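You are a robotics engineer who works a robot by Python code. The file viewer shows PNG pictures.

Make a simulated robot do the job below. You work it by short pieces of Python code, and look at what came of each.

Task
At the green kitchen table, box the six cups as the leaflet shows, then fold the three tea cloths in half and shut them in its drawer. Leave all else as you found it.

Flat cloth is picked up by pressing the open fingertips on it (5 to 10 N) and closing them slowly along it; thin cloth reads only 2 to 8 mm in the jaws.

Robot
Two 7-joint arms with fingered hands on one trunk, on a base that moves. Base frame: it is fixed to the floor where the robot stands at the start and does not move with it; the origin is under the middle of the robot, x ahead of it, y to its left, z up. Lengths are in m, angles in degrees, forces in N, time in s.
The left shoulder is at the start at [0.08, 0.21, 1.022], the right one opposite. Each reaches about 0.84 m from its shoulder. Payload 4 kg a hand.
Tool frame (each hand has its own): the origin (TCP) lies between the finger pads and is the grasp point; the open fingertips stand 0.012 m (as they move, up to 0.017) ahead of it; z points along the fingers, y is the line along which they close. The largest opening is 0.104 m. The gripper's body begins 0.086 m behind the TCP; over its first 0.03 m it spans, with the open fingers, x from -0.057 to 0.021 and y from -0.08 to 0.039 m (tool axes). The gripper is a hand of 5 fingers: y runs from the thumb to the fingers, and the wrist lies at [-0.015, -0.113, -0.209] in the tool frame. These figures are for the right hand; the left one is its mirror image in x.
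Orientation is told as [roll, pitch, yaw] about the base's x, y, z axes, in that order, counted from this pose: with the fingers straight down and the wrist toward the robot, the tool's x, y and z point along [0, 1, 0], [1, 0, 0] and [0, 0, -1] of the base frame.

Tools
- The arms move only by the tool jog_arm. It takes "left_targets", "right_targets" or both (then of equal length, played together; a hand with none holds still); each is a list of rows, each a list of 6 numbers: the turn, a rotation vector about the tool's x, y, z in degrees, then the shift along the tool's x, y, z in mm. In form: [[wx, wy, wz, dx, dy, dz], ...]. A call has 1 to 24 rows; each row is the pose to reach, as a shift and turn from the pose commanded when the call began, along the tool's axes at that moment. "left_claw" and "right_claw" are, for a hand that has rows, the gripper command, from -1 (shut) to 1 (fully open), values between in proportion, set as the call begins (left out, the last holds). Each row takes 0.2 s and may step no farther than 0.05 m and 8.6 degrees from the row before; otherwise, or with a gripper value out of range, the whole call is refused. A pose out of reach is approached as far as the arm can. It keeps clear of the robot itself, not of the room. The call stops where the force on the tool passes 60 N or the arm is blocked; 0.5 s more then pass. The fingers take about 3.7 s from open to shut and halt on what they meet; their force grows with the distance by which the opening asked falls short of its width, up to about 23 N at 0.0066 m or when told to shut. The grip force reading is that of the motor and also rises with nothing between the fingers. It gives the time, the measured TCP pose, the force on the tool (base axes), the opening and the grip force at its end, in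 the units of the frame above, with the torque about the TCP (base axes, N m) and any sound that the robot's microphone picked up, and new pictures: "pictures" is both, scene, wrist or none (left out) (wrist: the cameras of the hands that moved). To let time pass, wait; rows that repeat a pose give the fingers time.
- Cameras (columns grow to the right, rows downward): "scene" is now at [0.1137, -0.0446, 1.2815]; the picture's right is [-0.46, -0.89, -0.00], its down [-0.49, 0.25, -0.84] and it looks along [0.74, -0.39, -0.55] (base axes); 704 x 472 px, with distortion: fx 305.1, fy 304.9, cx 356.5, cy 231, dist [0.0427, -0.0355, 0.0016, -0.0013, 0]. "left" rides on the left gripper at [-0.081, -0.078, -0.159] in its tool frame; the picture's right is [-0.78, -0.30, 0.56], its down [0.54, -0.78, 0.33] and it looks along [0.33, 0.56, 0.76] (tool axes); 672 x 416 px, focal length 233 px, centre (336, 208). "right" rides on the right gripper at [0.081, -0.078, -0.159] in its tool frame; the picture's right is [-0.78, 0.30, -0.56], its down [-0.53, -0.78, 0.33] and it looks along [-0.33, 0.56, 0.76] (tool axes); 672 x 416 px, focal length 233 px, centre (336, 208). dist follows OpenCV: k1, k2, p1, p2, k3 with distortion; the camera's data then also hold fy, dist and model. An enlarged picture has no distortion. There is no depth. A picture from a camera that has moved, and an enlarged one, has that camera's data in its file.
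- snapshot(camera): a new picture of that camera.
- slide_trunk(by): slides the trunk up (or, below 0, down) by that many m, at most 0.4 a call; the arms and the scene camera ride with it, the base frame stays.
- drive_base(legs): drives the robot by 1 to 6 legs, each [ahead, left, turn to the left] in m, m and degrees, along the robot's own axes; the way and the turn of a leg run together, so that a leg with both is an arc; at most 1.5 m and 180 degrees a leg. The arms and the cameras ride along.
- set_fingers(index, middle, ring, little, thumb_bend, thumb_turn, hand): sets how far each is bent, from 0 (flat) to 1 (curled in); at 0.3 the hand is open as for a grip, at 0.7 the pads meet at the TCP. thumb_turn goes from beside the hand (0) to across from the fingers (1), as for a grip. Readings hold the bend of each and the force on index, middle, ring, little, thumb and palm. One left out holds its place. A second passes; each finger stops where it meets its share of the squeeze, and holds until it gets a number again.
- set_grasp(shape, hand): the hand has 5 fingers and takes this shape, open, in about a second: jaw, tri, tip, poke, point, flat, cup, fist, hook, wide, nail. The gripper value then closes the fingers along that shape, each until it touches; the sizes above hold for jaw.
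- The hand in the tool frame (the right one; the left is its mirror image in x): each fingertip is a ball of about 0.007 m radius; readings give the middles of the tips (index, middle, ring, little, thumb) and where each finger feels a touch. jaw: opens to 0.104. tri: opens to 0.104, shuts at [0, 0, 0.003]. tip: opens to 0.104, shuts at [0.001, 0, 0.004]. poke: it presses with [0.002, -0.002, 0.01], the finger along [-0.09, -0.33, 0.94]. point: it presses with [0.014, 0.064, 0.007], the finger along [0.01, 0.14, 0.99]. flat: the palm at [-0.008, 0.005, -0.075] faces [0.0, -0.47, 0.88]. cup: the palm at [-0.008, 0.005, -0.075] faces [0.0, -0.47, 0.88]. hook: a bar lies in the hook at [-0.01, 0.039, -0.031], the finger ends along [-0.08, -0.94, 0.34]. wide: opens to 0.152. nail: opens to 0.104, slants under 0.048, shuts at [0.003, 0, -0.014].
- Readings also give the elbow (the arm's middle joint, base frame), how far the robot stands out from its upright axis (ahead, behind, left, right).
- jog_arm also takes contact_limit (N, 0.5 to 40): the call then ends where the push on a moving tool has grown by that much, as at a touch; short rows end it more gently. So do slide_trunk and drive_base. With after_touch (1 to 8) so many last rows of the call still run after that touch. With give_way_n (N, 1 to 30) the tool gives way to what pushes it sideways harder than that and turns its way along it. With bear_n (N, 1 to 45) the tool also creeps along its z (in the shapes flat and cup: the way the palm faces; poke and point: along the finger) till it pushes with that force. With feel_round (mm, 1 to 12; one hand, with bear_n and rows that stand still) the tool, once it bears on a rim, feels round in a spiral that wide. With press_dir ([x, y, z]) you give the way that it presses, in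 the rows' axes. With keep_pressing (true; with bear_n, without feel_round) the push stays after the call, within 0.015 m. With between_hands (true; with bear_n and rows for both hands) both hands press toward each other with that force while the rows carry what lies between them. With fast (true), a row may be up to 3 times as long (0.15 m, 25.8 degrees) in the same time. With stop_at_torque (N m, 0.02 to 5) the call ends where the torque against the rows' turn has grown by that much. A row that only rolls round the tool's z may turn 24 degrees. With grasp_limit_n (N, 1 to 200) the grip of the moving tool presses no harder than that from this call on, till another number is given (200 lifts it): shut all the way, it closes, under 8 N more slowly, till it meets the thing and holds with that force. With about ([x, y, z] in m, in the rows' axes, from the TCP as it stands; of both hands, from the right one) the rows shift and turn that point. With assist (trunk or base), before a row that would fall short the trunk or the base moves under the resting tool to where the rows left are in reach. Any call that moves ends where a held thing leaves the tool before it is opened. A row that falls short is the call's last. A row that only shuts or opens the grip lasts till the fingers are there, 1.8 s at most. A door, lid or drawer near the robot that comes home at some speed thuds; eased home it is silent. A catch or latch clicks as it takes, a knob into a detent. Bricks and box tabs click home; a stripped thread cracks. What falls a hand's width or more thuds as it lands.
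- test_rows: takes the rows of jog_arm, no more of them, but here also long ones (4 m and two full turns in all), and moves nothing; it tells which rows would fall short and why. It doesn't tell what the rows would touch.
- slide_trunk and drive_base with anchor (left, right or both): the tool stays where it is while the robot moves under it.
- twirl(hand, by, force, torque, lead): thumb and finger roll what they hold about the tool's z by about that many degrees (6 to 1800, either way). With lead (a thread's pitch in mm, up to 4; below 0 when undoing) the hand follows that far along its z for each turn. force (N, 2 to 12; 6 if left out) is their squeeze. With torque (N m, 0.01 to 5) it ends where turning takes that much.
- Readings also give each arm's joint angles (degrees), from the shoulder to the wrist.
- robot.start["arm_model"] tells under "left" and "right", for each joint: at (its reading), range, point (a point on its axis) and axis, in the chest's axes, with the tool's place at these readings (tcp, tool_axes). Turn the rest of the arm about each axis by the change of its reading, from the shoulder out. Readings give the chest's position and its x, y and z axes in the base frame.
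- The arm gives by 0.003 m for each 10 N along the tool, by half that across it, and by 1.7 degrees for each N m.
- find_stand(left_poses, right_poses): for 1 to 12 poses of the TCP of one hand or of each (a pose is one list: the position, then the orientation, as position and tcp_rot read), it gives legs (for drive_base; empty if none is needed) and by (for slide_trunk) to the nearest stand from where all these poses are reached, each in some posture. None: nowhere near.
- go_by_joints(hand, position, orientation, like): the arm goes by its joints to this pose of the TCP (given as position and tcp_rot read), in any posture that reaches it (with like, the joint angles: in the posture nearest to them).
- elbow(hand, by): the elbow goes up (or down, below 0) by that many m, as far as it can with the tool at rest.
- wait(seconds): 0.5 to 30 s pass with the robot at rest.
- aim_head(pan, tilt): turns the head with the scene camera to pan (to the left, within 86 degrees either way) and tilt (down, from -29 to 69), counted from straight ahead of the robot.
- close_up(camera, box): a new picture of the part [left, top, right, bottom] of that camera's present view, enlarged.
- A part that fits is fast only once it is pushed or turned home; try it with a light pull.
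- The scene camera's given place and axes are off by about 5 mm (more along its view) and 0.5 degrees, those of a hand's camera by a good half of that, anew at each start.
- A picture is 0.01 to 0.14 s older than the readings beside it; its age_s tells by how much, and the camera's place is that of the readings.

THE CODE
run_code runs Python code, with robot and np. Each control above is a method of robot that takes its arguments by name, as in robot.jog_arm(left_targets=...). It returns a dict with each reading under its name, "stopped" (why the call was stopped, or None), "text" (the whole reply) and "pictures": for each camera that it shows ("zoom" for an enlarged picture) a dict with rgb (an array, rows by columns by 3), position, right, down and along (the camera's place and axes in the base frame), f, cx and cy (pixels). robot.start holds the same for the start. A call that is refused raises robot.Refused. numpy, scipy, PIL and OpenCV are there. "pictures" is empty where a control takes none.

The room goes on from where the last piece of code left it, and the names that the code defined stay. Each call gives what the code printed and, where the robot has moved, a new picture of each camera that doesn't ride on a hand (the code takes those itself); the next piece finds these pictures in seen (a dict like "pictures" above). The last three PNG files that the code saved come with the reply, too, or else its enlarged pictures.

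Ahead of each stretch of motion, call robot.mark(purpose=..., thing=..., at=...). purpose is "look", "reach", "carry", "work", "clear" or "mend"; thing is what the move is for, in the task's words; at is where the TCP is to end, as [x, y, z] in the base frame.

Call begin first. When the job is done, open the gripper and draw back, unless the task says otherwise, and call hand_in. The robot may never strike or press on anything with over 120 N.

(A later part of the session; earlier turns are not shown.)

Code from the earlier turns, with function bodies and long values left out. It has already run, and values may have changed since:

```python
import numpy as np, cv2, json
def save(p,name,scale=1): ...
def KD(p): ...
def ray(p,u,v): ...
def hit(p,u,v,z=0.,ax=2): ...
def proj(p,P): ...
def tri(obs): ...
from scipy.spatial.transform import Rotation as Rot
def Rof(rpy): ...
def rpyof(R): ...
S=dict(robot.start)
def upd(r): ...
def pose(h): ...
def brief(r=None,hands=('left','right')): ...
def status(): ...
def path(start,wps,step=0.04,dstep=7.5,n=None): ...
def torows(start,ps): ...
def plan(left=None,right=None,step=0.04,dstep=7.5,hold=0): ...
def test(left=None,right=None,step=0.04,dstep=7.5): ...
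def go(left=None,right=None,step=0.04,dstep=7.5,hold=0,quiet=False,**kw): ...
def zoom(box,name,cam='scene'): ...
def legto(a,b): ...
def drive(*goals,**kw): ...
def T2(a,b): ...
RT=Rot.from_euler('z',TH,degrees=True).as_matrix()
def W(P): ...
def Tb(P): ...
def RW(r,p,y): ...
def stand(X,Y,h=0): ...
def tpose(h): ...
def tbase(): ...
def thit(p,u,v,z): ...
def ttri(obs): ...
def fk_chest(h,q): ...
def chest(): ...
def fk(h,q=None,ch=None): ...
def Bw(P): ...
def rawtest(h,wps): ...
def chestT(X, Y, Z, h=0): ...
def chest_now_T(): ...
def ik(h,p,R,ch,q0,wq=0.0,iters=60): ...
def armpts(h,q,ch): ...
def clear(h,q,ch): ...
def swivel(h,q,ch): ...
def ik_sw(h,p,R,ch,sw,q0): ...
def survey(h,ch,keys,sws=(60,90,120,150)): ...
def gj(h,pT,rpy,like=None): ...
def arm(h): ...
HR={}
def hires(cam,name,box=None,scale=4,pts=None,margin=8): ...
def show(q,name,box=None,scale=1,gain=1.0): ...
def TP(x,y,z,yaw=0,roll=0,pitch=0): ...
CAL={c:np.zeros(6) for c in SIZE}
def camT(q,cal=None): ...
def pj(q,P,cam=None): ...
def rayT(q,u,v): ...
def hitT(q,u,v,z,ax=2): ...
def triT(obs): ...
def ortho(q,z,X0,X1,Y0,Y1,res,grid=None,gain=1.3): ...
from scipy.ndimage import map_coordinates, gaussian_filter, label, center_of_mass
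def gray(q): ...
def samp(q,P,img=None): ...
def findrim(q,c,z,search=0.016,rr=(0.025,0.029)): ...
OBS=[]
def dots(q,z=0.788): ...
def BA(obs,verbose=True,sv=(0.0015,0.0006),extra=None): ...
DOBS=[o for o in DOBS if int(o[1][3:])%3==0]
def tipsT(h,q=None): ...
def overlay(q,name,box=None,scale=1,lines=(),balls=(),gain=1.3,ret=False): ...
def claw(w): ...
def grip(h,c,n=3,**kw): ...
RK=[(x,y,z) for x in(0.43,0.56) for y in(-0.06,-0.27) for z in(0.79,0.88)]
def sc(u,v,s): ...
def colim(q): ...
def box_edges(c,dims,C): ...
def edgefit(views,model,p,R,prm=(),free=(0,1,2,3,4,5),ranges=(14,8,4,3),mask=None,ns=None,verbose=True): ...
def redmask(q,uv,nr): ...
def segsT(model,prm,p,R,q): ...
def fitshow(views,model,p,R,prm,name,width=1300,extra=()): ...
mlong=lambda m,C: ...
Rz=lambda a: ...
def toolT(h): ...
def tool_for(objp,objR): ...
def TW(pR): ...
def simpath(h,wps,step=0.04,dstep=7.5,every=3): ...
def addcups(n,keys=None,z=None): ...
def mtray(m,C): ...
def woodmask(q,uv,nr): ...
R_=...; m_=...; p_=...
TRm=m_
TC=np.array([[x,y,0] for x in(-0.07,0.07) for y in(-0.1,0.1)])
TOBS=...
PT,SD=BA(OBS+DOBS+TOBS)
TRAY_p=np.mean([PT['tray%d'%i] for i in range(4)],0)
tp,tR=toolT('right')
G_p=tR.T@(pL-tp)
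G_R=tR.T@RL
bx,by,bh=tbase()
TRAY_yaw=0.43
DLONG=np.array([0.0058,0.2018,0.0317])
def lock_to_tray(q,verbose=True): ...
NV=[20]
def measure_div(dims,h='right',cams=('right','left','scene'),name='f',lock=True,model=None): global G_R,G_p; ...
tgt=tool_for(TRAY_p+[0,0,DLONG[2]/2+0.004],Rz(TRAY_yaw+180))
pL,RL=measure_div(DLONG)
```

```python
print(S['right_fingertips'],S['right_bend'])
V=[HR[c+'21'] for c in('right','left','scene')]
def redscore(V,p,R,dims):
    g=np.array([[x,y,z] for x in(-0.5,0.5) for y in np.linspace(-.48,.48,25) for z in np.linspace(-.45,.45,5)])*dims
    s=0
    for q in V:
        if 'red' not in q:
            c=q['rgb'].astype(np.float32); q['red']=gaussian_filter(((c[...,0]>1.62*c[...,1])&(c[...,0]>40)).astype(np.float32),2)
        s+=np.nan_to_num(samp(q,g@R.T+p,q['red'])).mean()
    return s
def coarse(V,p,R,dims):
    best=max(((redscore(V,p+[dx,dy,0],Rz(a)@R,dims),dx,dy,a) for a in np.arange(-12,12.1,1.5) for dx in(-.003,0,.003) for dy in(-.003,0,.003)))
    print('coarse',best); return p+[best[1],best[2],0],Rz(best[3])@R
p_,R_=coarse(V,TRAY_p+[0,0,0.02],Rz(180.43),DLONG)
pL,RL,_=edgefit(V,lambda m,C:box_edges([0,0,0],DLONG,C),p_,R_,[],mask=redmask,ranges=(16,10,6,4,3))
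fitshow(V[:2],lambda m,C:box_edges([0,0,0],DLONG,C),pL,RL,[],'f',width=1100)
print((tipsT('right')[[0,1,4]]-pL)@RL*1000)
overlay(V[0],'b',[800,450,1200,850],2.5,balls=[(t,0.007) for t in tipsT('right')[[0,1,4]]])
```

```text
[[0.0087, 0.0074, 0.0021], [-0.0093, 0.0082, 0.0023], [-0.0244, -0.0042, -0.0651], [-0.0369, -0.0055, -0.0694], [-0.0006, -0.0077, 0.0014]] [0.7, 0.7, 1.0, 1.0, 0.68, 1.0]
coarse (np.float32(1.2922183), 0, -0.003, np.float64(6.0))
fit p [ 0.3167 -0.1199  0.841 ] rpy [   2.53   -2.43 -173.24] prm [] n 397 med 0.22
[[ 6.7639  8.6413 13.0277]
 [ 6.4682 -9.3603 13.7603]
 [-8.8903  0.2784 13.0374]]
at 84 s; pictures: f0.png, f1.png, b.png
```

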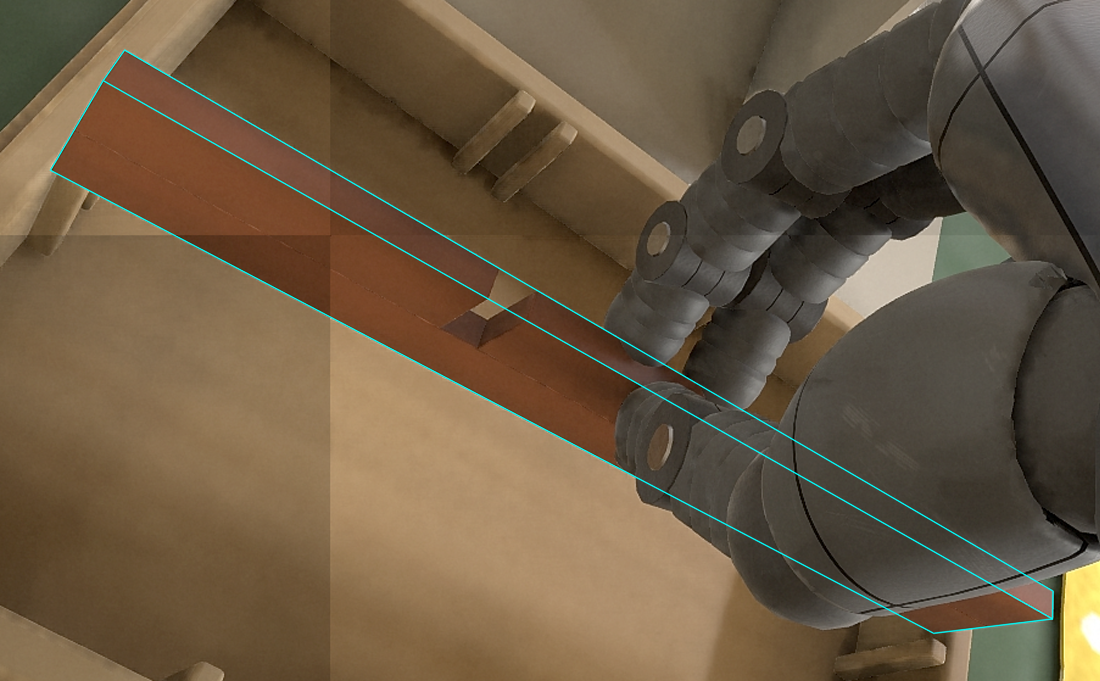

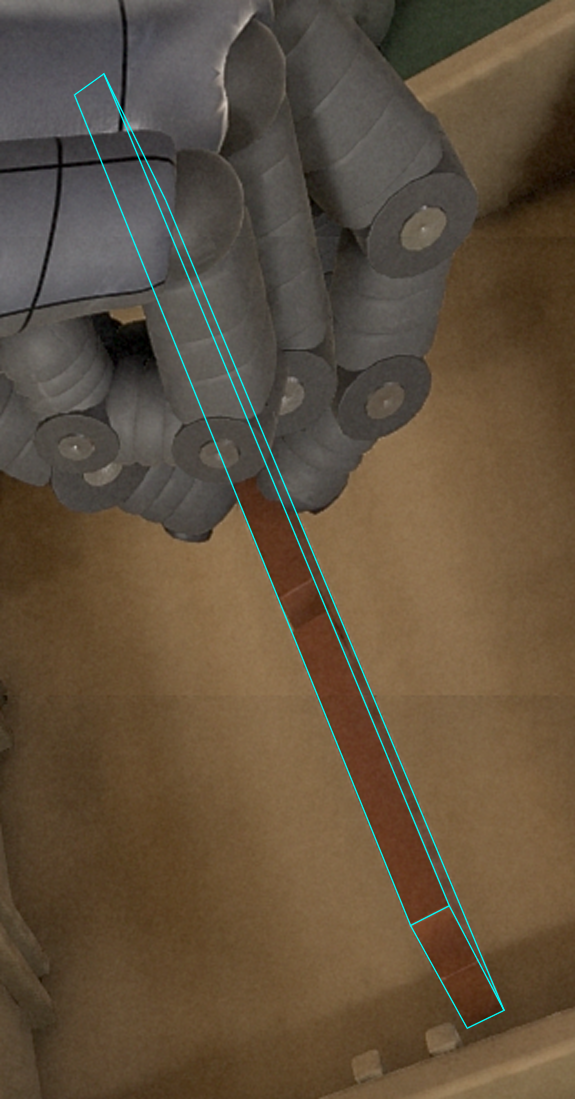

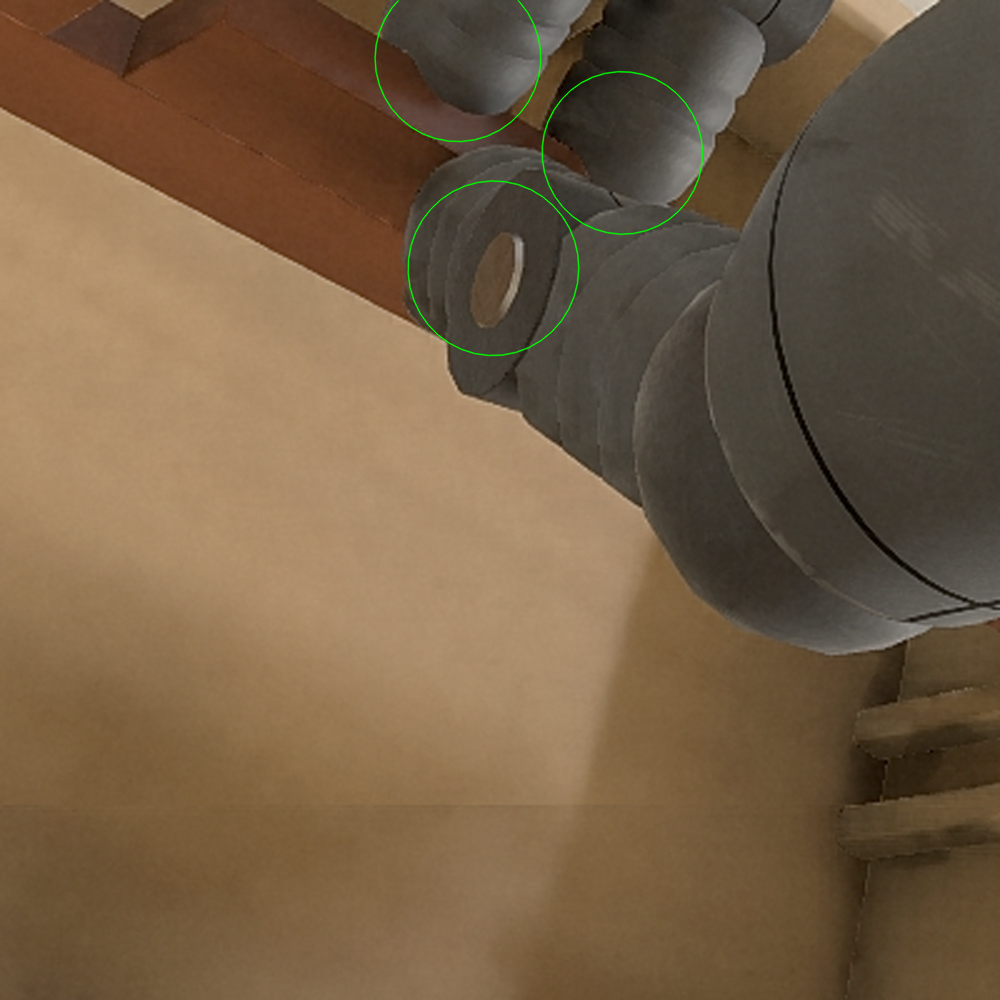

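```python
tp,tR=toolT('right'); G_p=tR.T@(pL-tp); G_R=tR.T@RL
tgt=tool_for(TRAY_p+[0,0,DLONG[2]/2+0.003],Rz(TRAY_yaw+180)); print(tgt[0],rpyof(tgt[1]))
r=go(right=[TW(tgt)],step=0.01,dstep=2.5); arm('right'); print(S['right_fingertips'])
pL,RL=measure_div(DLONG)
```

```text
[ 0.3186 -0.1193  0.8549] [ -2.783   -4.3213 177.1114]
right p [0.9513, -0.0998, 0.8547] rot [-2.9, -4.5, 0.6] F [-0.1, -1.3, -1.9] w 0.0077 gf 22.2 ff [9.4, 9.0, 0.0, 0.0, 18.4, 0.0]
  > right_touch: [[0.0088, 0.0041, 0.002], [-0.007, 0.0055, 0.0019], -, -, [0.0019, -0.0018, 0.0004]]
  > right joints allow a turn about the tool's z of: [110.0, -50.0]
right T [ 0.3188 -0.1202  0.8547] [ -2.9  -4.5 177. ] q [  13.8   67.7 -105.8   52.8  111.2  -93.2 -140.2] sw 94 elbow [ 0.26 -0.33  1.18] (0.101, 'upper-leaf')
[[0.0098, 0.0086, 0.0021], [-0.0069, 0.009, 0.0016], [-0.0244, -0.0042, -0.0651], [-0.0369, -0.0055, -0.0694], [0.0027, -0.0071, 0.0009]]
right tray seen at [ 1.  -0.4  0.1] dyaw -0.85
left tray seen at [ 1.   0.1 -0.1] dyaw -0.80
scene tray seen at [ 0.6 -0.1  0.7] dyaw -0.81
fit p [ 0.3157 -0.1205  0.8398] rpy [  -0.02   -2.59 -179.01] prm [] n 401 med 0.25
centre rel tray mm [-1.69 -1.62 18.75] bottom above rim 2.9 rpy [  -0.02   -2.59 -179.44]
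at 86 s; pictures: scene, f0.png, f1.png
```

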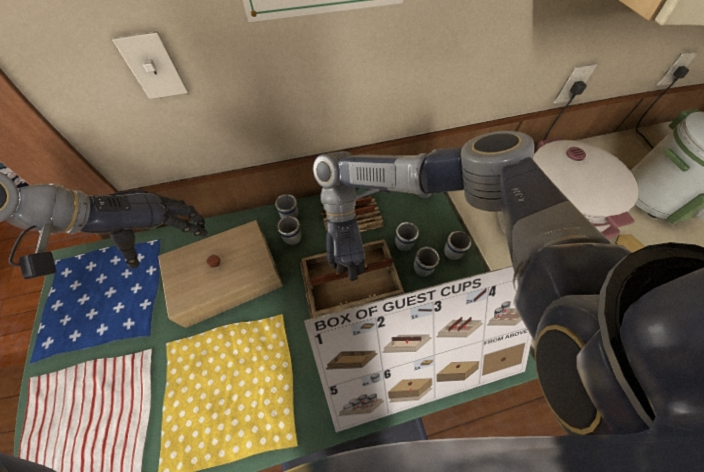

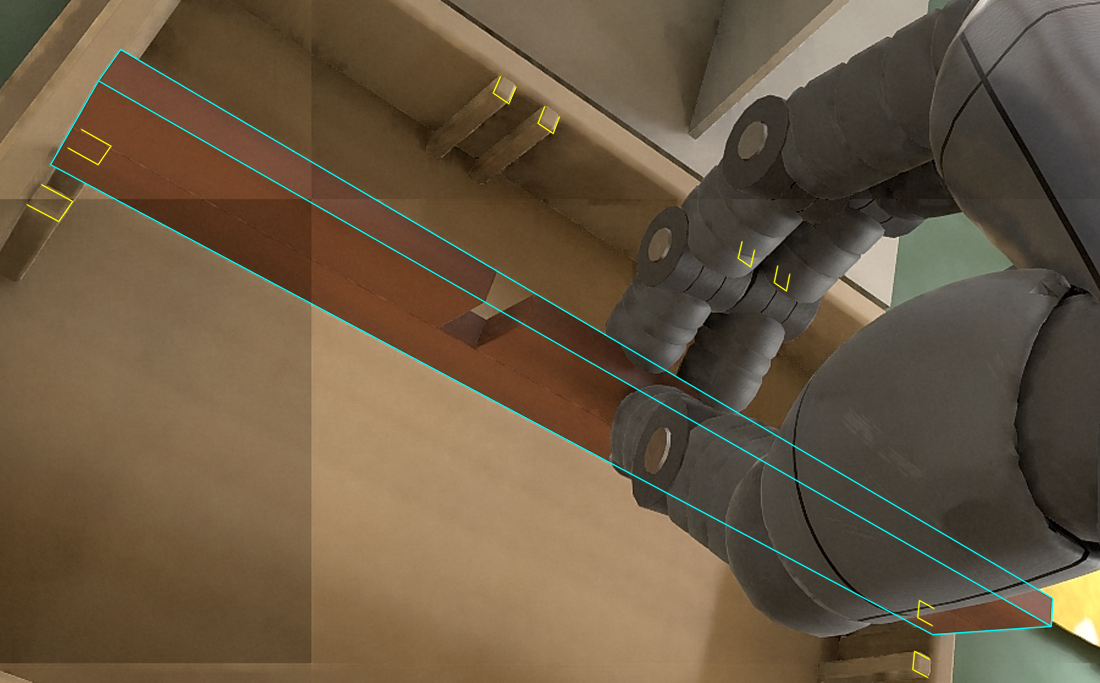

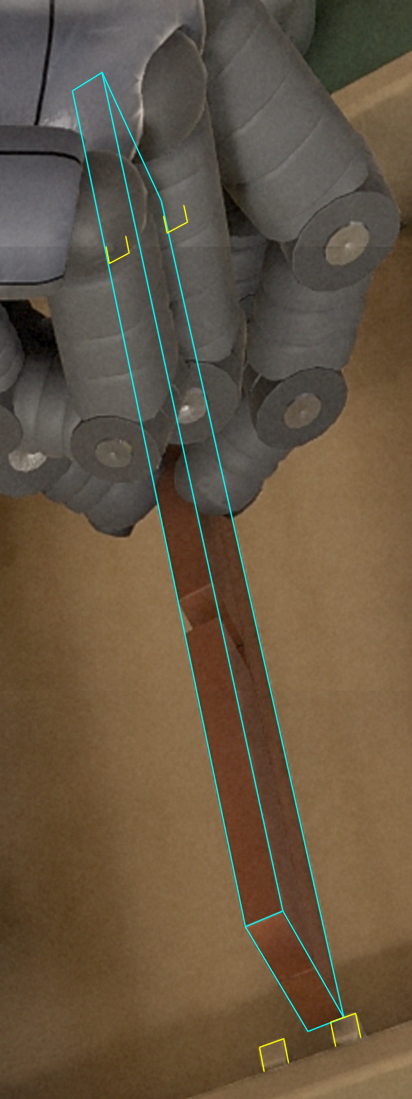

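```python
tgt=tool_for(TRAY_p+[0,0,DLONG[2]/2+0.0015],Rz(TRAY_yaw+180)); print(tgt[0],rpyof(tgt[1]))
r=go(right=[TW(tgt)],step=0.002,dstep=1.5); arm('right'); print(S['right_fingertips'])
TRAY_p=TRAY_p+[0.001,0,0]; TRAY_yaw-=0.82; tp,tR=toolT('right'); G_p=G_p+tR.T@np.array([0.001,0,0]); G_R=tR.T@Rz(-0.82)@tR@G_R
pL,RL=measure_div(DLONG)
```

```text
[ 0.3199 -0.1186  0.8534] [ -3.0611  -1.9144 176.4896]
right p [0.9515, -0.1023, 0.8534] rot [-3.3, -1.7, -0.2] F [0.7, -0.7, -2.0] w 0.0077 gf 23.0 ff [9.4, 9.0, 0.0, 0.0, 18.4, 0.0]
  > right_touch: [[0.0093, 0.0037, 0.0022], [-0.0071, 0.0056, 0.0022], -, -, [0.0019, -0.0023, 0.0006]]
  > right joints allow a turn about the tool's z of: [100.0, -50.0]
right T [ 0.3188 -0.1177  0.8534] [ -3.3  -1.7 176.2] q [  15.3   68.7 -107.5   56.7  111.1  -89.3 -138. ] sw 95 elbow [ 0.26 -0.33  1.19] (0.105, 'upper-leaf')
[[0.0098, 0.0086, 0.0021], [-0.0069, 0.009, 0.0016], [-0.0244, -0.0042, -0.0651], [-0.0369, -0.0055, -0.0694], [0.0027, -0.0071, 0.0009]]
right tray seen at [-0.2 -0.3  0.2] dyaw -0.02
left tray seen at [-0.1  0.1 -0. ] dyaw 0.02
scene tray seen at [-0.4 -0.1  0.6] dyaw 0.02
fit p [ 0.3175 -0.1179  0.8383] rpy [ -0.2    0.26 179.13] prm [] n 402 med 0.24
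centre rel tray mm [-0.87  0.9  17.21] bottom above rim 1.4 rpy [ -0.2    0.26 179.52]
at 87 s; pictures: scene, f0.png, f1.png
```

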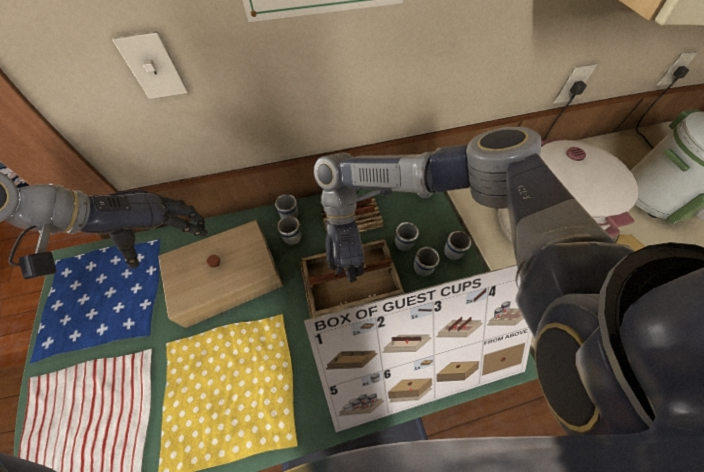

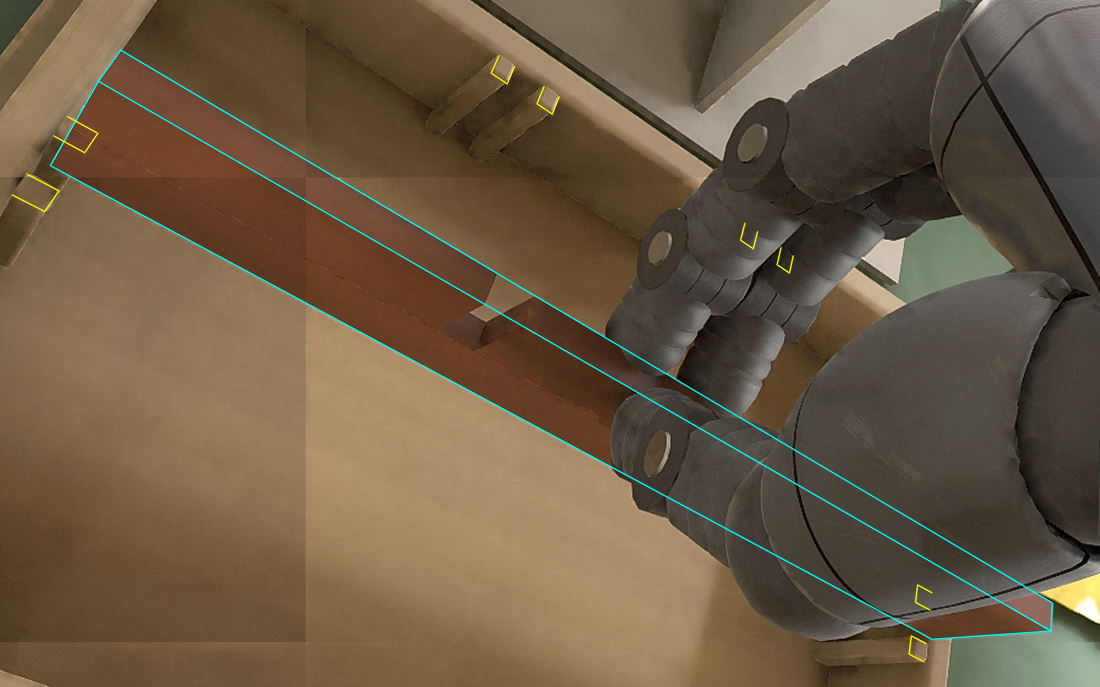

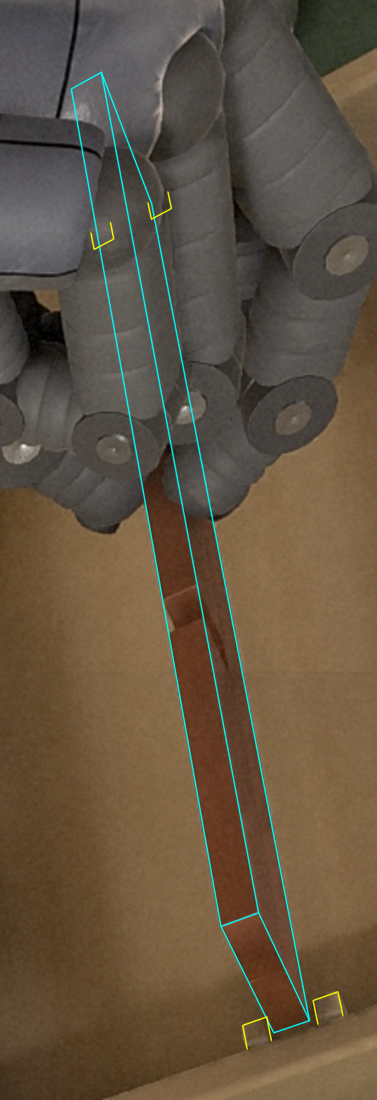

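```python
robot.mark(purpose="work",thing="long divider into its slots",at=list(W([0.319,-0.118,0.821])))
def at_depth(dims,d,yaw,dxy=(0,0)): return TW(tool_for(TRAY_p+Rz(TRAY_yaw)@np.array([dxy[0],dxy[1],dims[2]/2-d]),Rz(TRAY_yaw+yaw)))
r=go(right=[at_depth(DLONG,-0.001,180),at_depth(DLONG,0.005,180)],step=0.0015,dstep=0.5,contact_limit=6); arm('right'); print(S['right_fingertips'])
pL,RL=measure_div(DLONG)
```

```text
right p [0.9496, -0.1011, 0.8474] rot [-2.8, -1.9, 0.4] F [-0.1, 0.1, 1.0] w 0.0077 gf 23.6 ff [8.7, 9.4, 0.1, 0.0, 19.0, 0.0]
  > right_touch: [[0.0092, 0.0036, 0.0015], [-0.0072, 0.0041, 0.0017], -, -, [0.0033, -0.0029, 0.0008]]
  > right joints allow a turn about the tool's z of: [110.0, -50.0]
right T [ 0.3206 -0.119   0.8474] [ -2.8  -1.9 176.8] q [  14.3   68.1 -107.5   54.8  110.6  -89.8 -139.1] sw 95 elbow [ 0.26 -0.33  1.18] (0.103, 'upper-leaf')
[[0.0098, 0.0086, 0.0021], [-0.0069, 0.009, 0.0016], [-0.0244, -0.0042, -0.0651], [-0.0369, -0.0055, -0.0694], [0.0027, -0.0071, 0.0009]]
right tray seen at [-0.1 -0.5 -0. ] dyaw -0.01
left tray seen at [-0.   0.2 -0. ] dyaw 0.02
scene tray seen at [-0.4 -0.1  0.6] dyaw 0.01
fit p [ 0.3196 -0.119   0.8326] rpy [ -3.17   1.33 178.36] prm [] n 399 med 0.24
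centre rel tray mm [ 1.24 -0.16 11.51] bottom above rim -4.3 rpy [ -3.17   1.33 178.75]
at 88 s; pictures: scene, f0.png, f1.png
```

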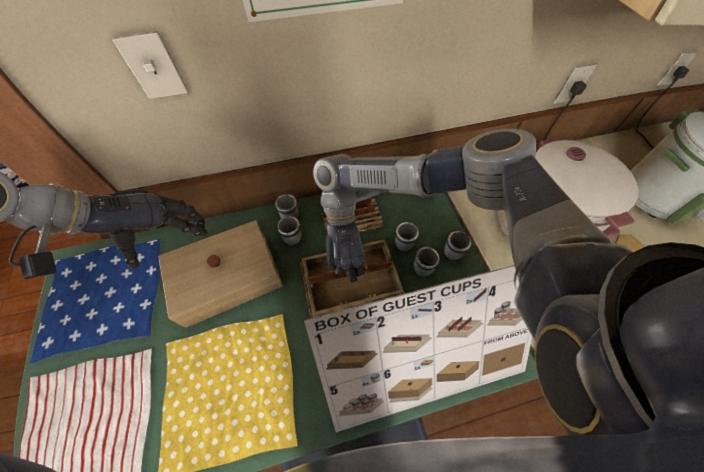

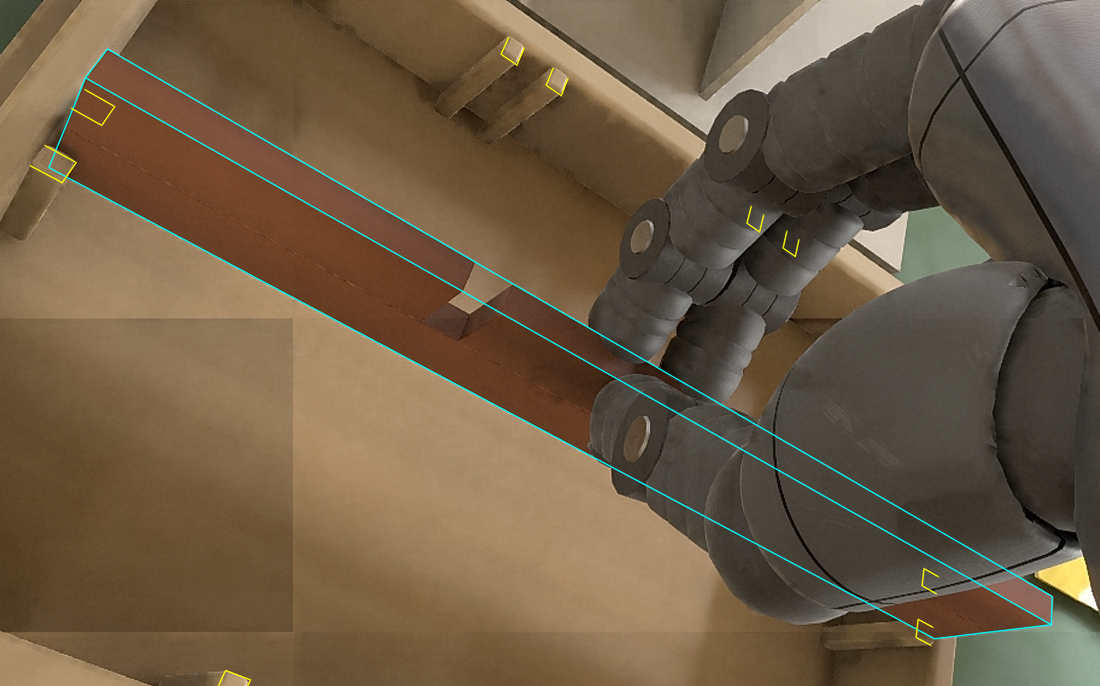

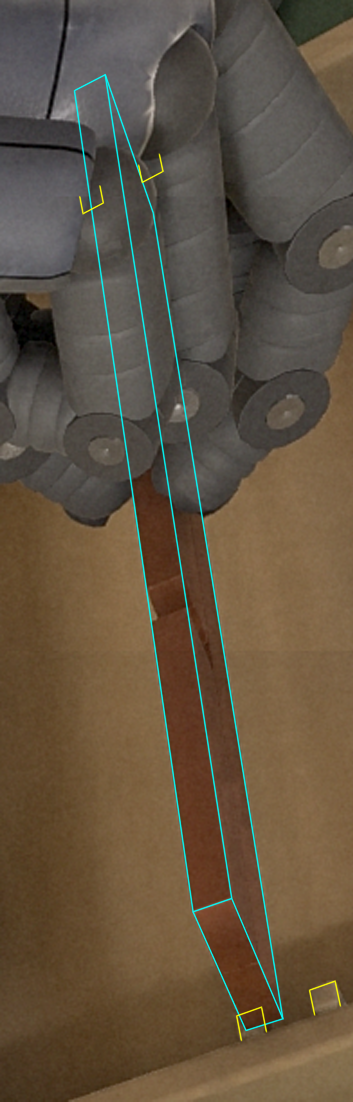

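```python
Ra=Rz(TRAY_yaw+180.2)@Rot.from_euler('x',-3.17,degrees=True).as_matrix()
w1=TW(tool_for(np.array([TRAY_p[0]-0.0002,pL[1]-0.0005,pL[2]+0.0004]),Ra))
r=go(right=[w1,at_depth(DLONG,0.010,180.2,(-0.0002,0))],step=0.0015,dstep=0.7,contact_limit=6); arm('right'); print(S['right_fingertips'])
pL,RL=measure_div(DLONG)
```

```text
right p [0.9509, -0.1024, 0.8408] rot [0.2, -3.5, 1.8] F [-0.6, -0.4, -1.0] w 0.0077 gf 23.5 ff [9.3, 9.0, 0.1, 0.0, 18.8, 0.0]
  > right_touch: [[0.0101, 0.0047, 0.0018], [-0.0072, 0.0037, 0.0019], -, -, [0.003, -0.0024, 0.0014]]
  > right joints allow a turn about the tool's z of: [110.0, -50.0]
right T [ 0.3194 -0.1177  0.8408] [  0.2  -3.5 178.2] q [  10.2   67.2 -107.5   49.9  110.4  -92.4 -139.7] sw 96 elbow [ 0.27 -0.31  1.18] (0.1, 'upper-leaf')
[[0.0098, 0.0086, 0.0021], [-0.0069, 0.009, 0.0016], [-0.0244, -0.0042, -0.0651], [-0.0369, -0.0055, -0.0694], [0.0027, -0.0071, 0.0009]]
right tray seen at [ 0.1 -0.1  0.1] dyaw -0.01
left tray seen at [-0.1  0.1 -0.1] dyaw 0.01
scene tray seen at [-0.3 -0.1  0.7] dyaw -0.01
fit p [ 0.3178 -0.1192  0.826 ] rpy [  2.63  -0.31 179.6 ] prm [] n 369 med 0.23
centre rel tray mm [-0.52 -0.4   4.9 ] bottom above rim -11.0 rpy [  2.63  -0.31 179.99]
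at 91 s; pictures: scene, f0.png, f1.png
```

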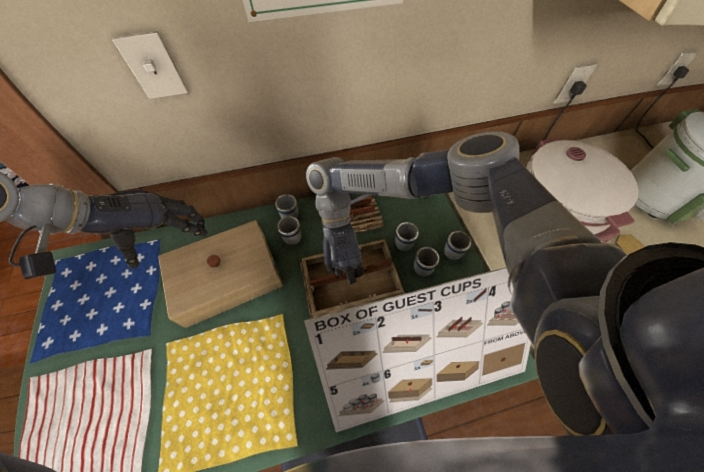

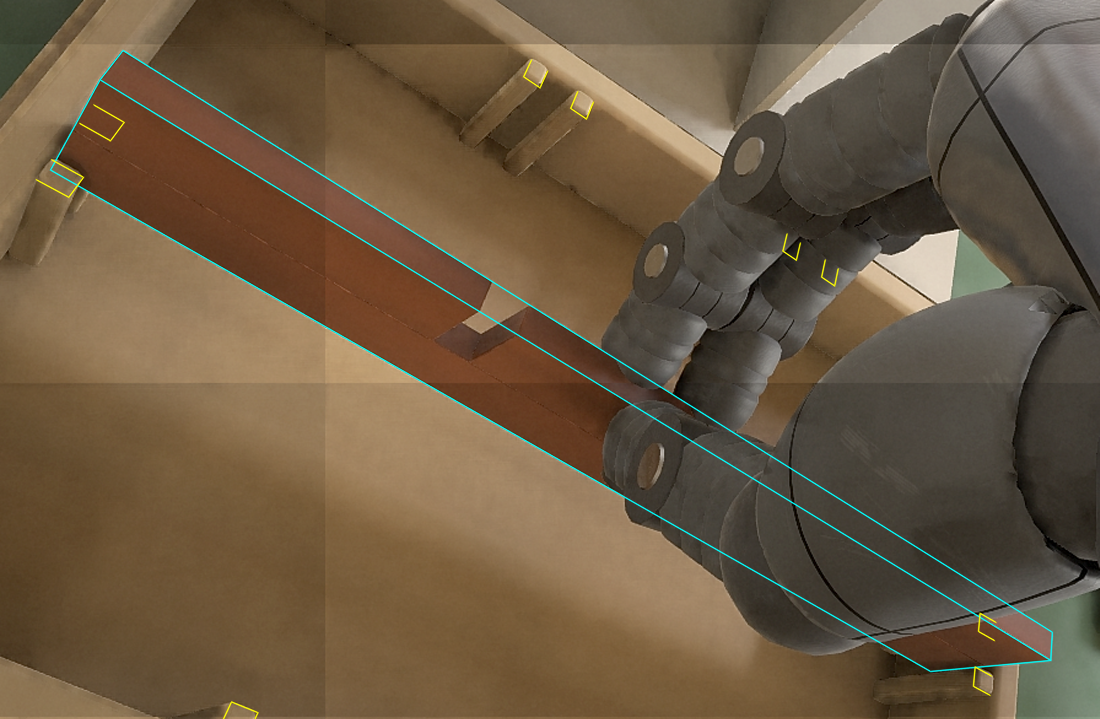

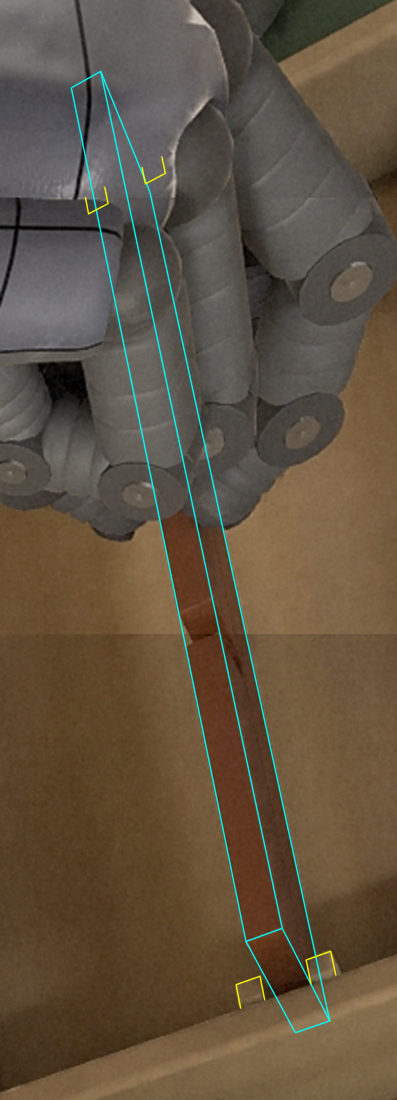

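```python
r=go(right=[at_depth(DLONG,0.017,180),at_depth(DLONG,0.0345,180)],step=0.003,dstep=1,contact_limit=6); arm('right')
pL,RL=measure_div(DLONG)
```

```text
STOPPED: stopped in row 9 (right hand): the force on the tool changed by as much as was asked; the commanded pose now lies on the row's line, as far along as the tool got
right p [0.9505, -0.1021, 0.8208] rot [-2.2, -3.0, 2.1] F [-0.7, -0.2, 0.5] w 0.0089 gf 23.2 ff [8.1, 9.9, 0.1, 0.1, 18.7, 0.0]
  > right_touch: [[0.0069, 0.0041, 0.0019], [-0.0073, 0.0043, 0.0025], -, -, [0.0029, -0.0026, 0.0014]]
  > right joints allow a turn about the tool's z of: [110.0, -40.0]
  > stopped in row 9 (right hand): the force on the tool changed by as much as was asked; the commanded pose now lies on the row's line, as far along as the tool got
right T [ 0.3198 -0.118   0.8208] [ -2.2  -3.  178.5] q [  10.5   64.6 -106.8   47.7  108.9  -90.6 -143.3] sw 94 elbow [ 0.26 -0.31  1.17] (0.089, 'upper-leaf')
right tray seen at [-0.  -0.2  0.1] dyaw -0.02
left tray seen at [-0.1  0.2  0. ] dyaw 0.02
scene tray seen at [-0.4 -0.1  0.7] dyaw -0.00
fit p [ 0.3183 -0.1188  0.8061] rpy [  0.12   0.38 179.32] prm [] n 295 med 0.24
centre rel tray mm [ -0.03   0.02 -14.94] bottom above rim -30.8 rpy [  0.12   0.38 179.71]
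at 93 s; pictures: scene, f0.png, f1.png
```

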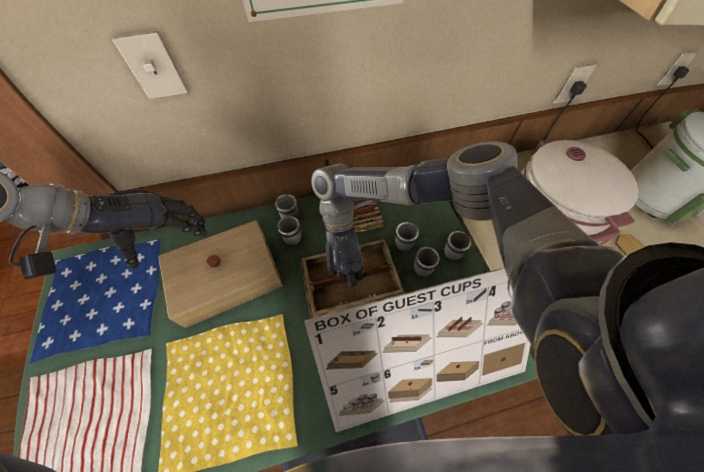

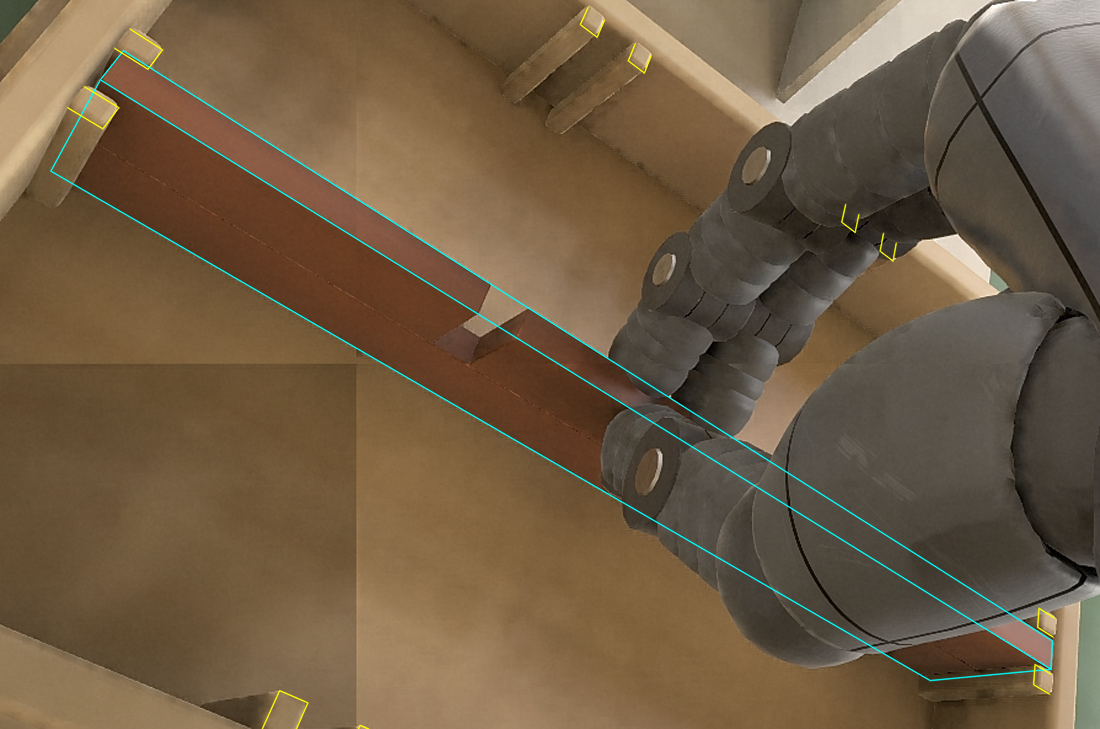

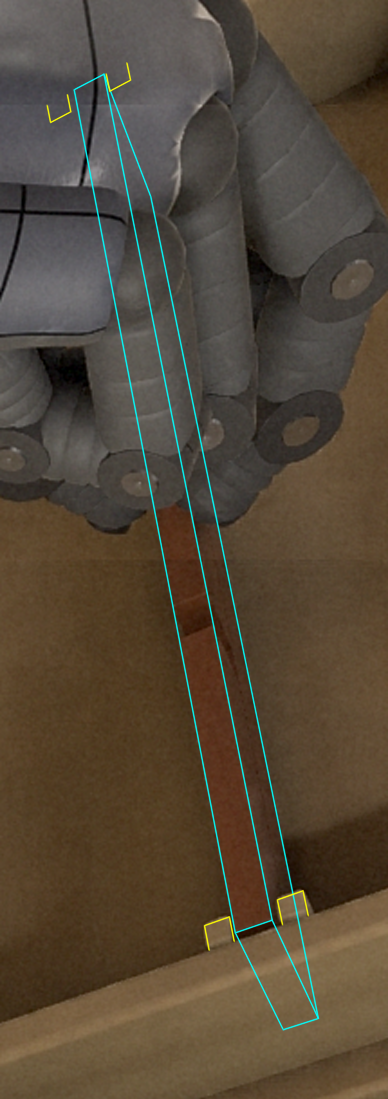

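```python
robot.mark(purpose="clear",thing="long divider",at=list(W([0.33,-0.12,0.88])))
r=grip('right',claw(0.02),1)
tp,tR=toolT('right')
wps=[(W(tp+[0,0,0.035]),RT@tR),TP(0.345,-0.13,0.90,150),TP(0.42,-0.16,0.93,80),TP(0.51,-0.185,0.90,15),TP(0.535,-0.19,0.855,0)]
print(simpath('right',wps,every=5)); test(right=wps+[TP(0.536,-0.19,0.815,0)])
```

```text
right p [0.9507, -0.1021, 0.8204] rot [-2.2, -3.0, 2.0] F [-0.2, 0.2, -0.2] w 0.0194 gf 0.1 ff [0.0, 0.0, 0.1, 0.0, 0.0, 0.0]
  > left_mean force: [0.05, 0.84, -0.63]
  > right_mean force: [-0.39, -0.01, 0.28]
  > right joints allow a turn about the tool's z of: [110.0, -40.0]
4 [ 0.347 -0.131  0.901] [  0.   0. 148.] [  25.   72. -102.   63.  114.  -85. -115.] e0.000 sw91 (0.101, 'wrist-wall')
9 [ 0.387 -0.147  0.917] [  0.   0. 111.] [  37.   72. -100.   69.  116.  -69.  -89.] e0.000 sw88 (0.101, 'upper-leaf')
14 [ 0.428 -0.162  0.927] [ 0.  0. 74.] [  45.   75. -104.   78.  109.  -47.  -55.] e0.000 sw92 (0.113, 'upper-leaf')
19 [ 0.479 -0.177  0.91 ] [ 0.  0. 37.] [  40.   84. -120.   80.   83.  -23.   10.] e0.000 sw110 (0.094, 'hand-wall')
24 [ 0.535 -0.19   0.855] [0. 0. 0.] [  30.   71. -113.   66.   42.  -39.   68.] e0.000 sw99 (0.053, 'hand-wall')
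(0.053, 'hand-wall')
every row is in reach
at 94 s; pictures: scene
```

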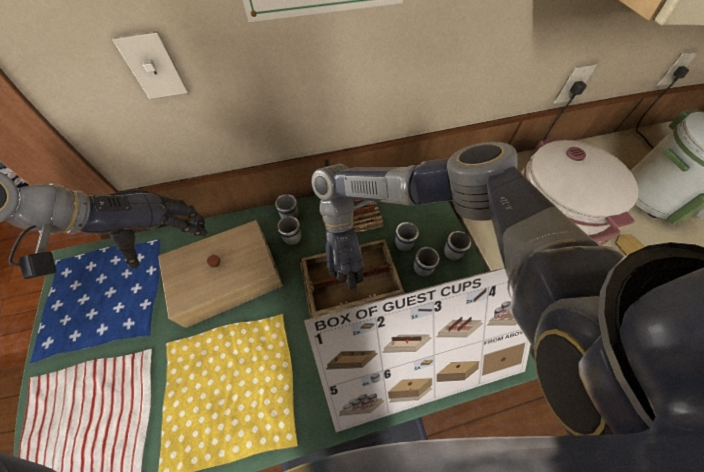

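```python
robot.mark(purpose="reach",thing="short divider (rear one)",at=list(W([0.536,-0.19,0.816])))
r=go(right=wps,dstep=8.2,step=0.04); arm('right'); print(S['right_fingertips'])
q=hires('right','right30',pts=RK+[(0.4,-0.01,0.82)],scale=4); show(ortho(q,0.8222,0.46,0.56,-0.27,-0.07,0.00017,0.01),'o8')
q2=hires('left','left30',pts=RK,scale=6); overlay(q2,'a',None,1.2)
```

```text
right p [0.7309, -0.0433, 0.8544] rot [0.2, 0.0, -176.5] F [-1.2, -0.8, 0.0] w 0.0194 gf 0.0 ff [0.0, 0.0, 0.1, 0.0, 0.0, 0.0]
  > right joints allow a turn about the tool's z of: [90.0, -20.0]
right T [ 0.5353 -0.1903  0.8544] [ 0.2  0.  -0.1] q [  30.3   70.5 -112.    66.3   40.6  -40.1   67.5] sw 98 elbow [ 0.23 -0.4   1.2 ] (0.054, 'hand-wall')
[[0.0097, 0.0175, 0.0034], [-0.0093, 0.017, 0.0042], [-0.0254, -0.0067, -0.0552], [-0.0362, -0.0073, -0.0626], [-0.0002, -0.018, 0.0031]]
at 100 s; pictures: scene, o8.png, a.png
```

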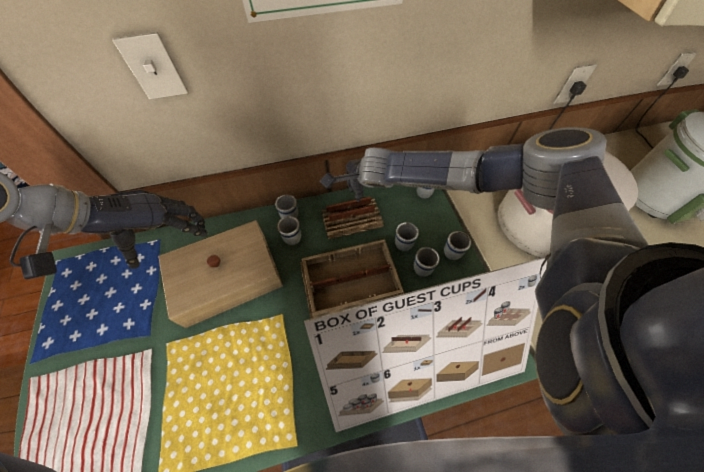

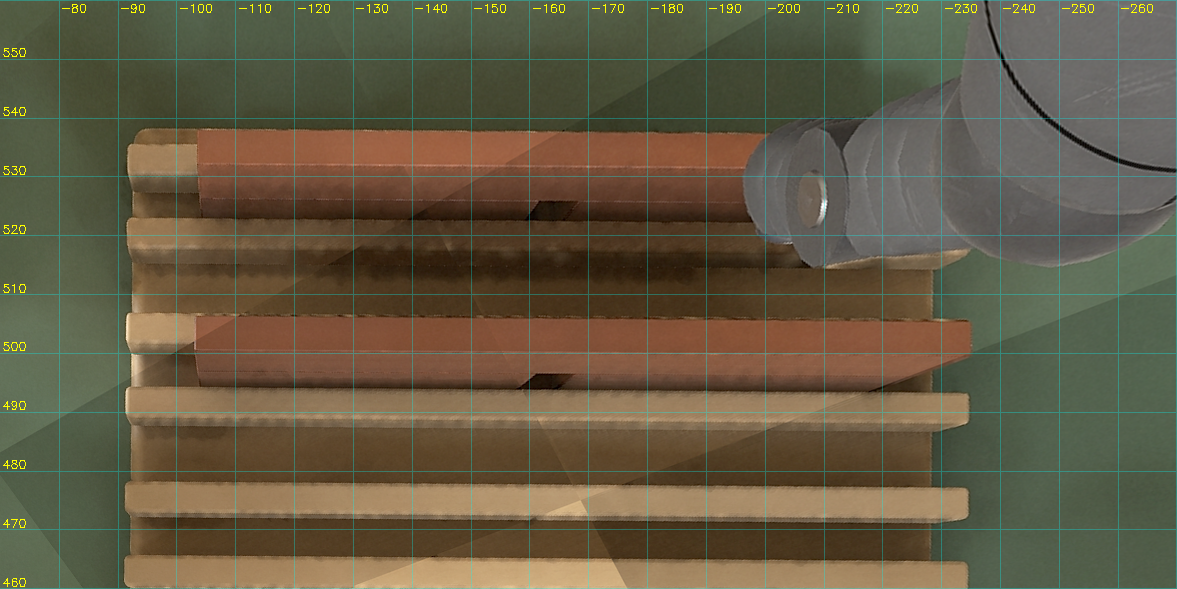

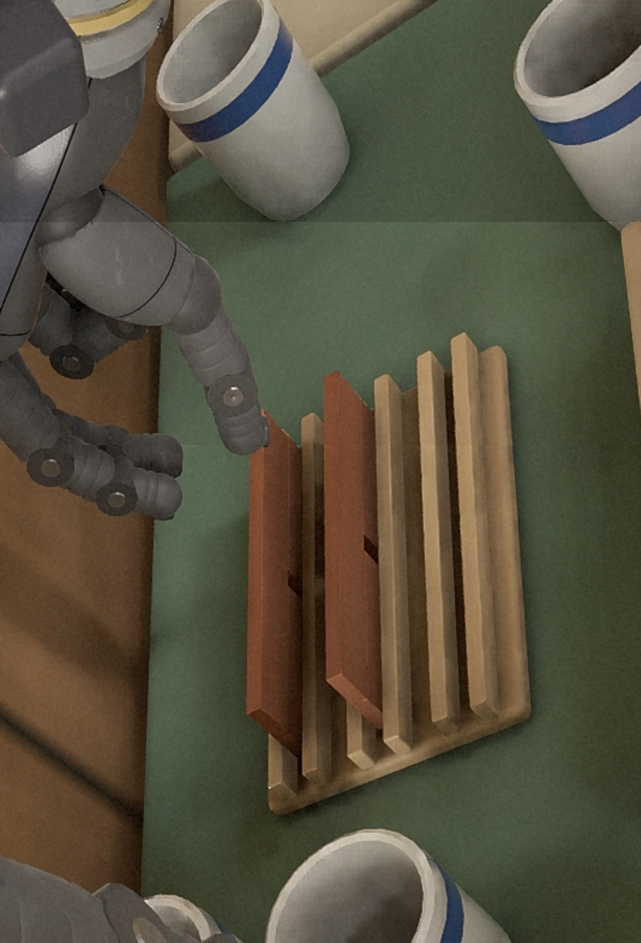

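```python
DSH=np.array([0.0058,0.1318,0.0317])
r=go(right=[TP(0.5355,-0.1912,0.835,-0.2),TP(0.5355,-0.1912,0.8175,-0.2)],step=0.008,right_claw=claw(0.0145),contact_limit=6); arm('right')
if not r['stopped']:
    r=grip('right',-1,3); print(S['right_fingertips'])
    tp,tR=toolT('right'); G_p=tR.T@(np.array([0.5347,-0.1693,0.8222-0.0158])-tp); G_R=tR.T@Rz(-0.2)
    robot.mark(purpose="carry",thing="short divider",at=list(W([0.34,-0.084,0.818])))
    r=go(right=[(W(tp+[0,0,0.02]),RT@tR),TP(0.525,-0.19,0.875,0)],step=0.014); arm('right'); print(S['right_fingertips'])
    tp,tR=toolT('right')
    P=[tp+tR@G_p+np.array([x,y,z]) for x in(-.02,.02) for y in(-.075,.075) for z in(-.025,.025)]
    V=[hires('right','right31',pts=P,scale=4),hires('left','left31',pts=P,scale=6),hires('scene','scene31',pts=P,scale=6)]
    mS=lambda m,C:box_edges([0,0,0],DSH,C)
    p_,R_=coarse(V,tp+tR@G_p,tR@G_R,DSH)
    pL,RL,_=edgefit(V,mS,p_,R_,[],mask=redmask,ranges=(20,12,6,4,3)); fitshow(V[:2],mS,pL,RL,[],'f',width=1000)
```

```text
right p [0.7303, -0.0431, 0.8179] rot [0.3, 0.0, -176.5] F [0.1, 0.5, 0.1] w 0.0144 gf 0.0 ff [0.0, 0.0, 0.0, 0.1, 0.1, 0.1]
  > right joints allow a turn about the tool's z of: [80.0, -20.0]
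right T [ 0.5359 -0.1905  0.8179] [ 0.3  0.  -0.1] q [  28.4   65.6 -111.9   60.1   37.3  -36.5   67.6] sw 96 elbow [ 0.23 -0.39  1.17] (0.053, 'hand-wall')
right p [0.7304, -0.0431, 0.818] rot [0.3, 0.0, -176.4] F [0.8, 0.3, 0.2] w 0.0019 gf 22.6 ff [10.3, 10.6, 0.0, 0.0, 21.0, 0.1]
  > left_mean force: [0.76, 1.26, -0.95]
  > right_mean force: [0.39, 0.53, 0.18]
  > right_touch: [[0.0049, 0.0025, 0.0023], [-0.0093, 0.0022, 0.0028], -, -, [0.0, -0.0032, 0.0034]]
  > right joints allow a turn about the tool's z of: [80.0, -20.0]
[[0.0054, 0.007, 0.0041], [-0.0099, 0.0065, 0.0049], [-0.0237, -0.0073, -0.0638], [-0.036, -0.0067, -0.0688], [-0.0001, -0.0083, 0.0026]]
right p [0.7417, -0.0419, 0.875] rot [-0.3, 0.0, -177.0] F [-0.1, -0.5, -1.0] w 0.0019 gf 23.4 ff [11.3, 10.2, 0.0, 0.0, 21.5, 0.0]
  > right_touch: [[0.0058, 0.0024, 0.0036], [-0.0098, 0.0023, 0.0025], -, -, [-0.0006, -0.0034, 0.0028]]
  > right joints allow a turn about the tool's z of: [100.0, -20.0]
right T [ 0.5245 -0.191   0.875 ] [-0.3  0.  -0.6] q [  32.4   73.  -111.9   72.2   40.4  -44.    69.4] sw 98 elbow [ 0.23 -0.41  1.21] (0.065, 'hand-wall')
[[0.0054, 0.007, 0.0041], [-0.0099, 0.0065, 0.0049], [-0.0246, -0.0038, -0.0661], [-0.0367, -0.0048, -0.0711], [-0.0001, -0.0083, 0.0026]]
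coarse (np.float32(2.203803), 0.003, 0, np.float64(-1.5))
fit p [ 0.5251 -0.1707  0.8631] rpy [-1.68  5.18 -4.42] prm [] n 433 med 0.23
at 106 s; pictures: scene, f0.png, f1.png
```

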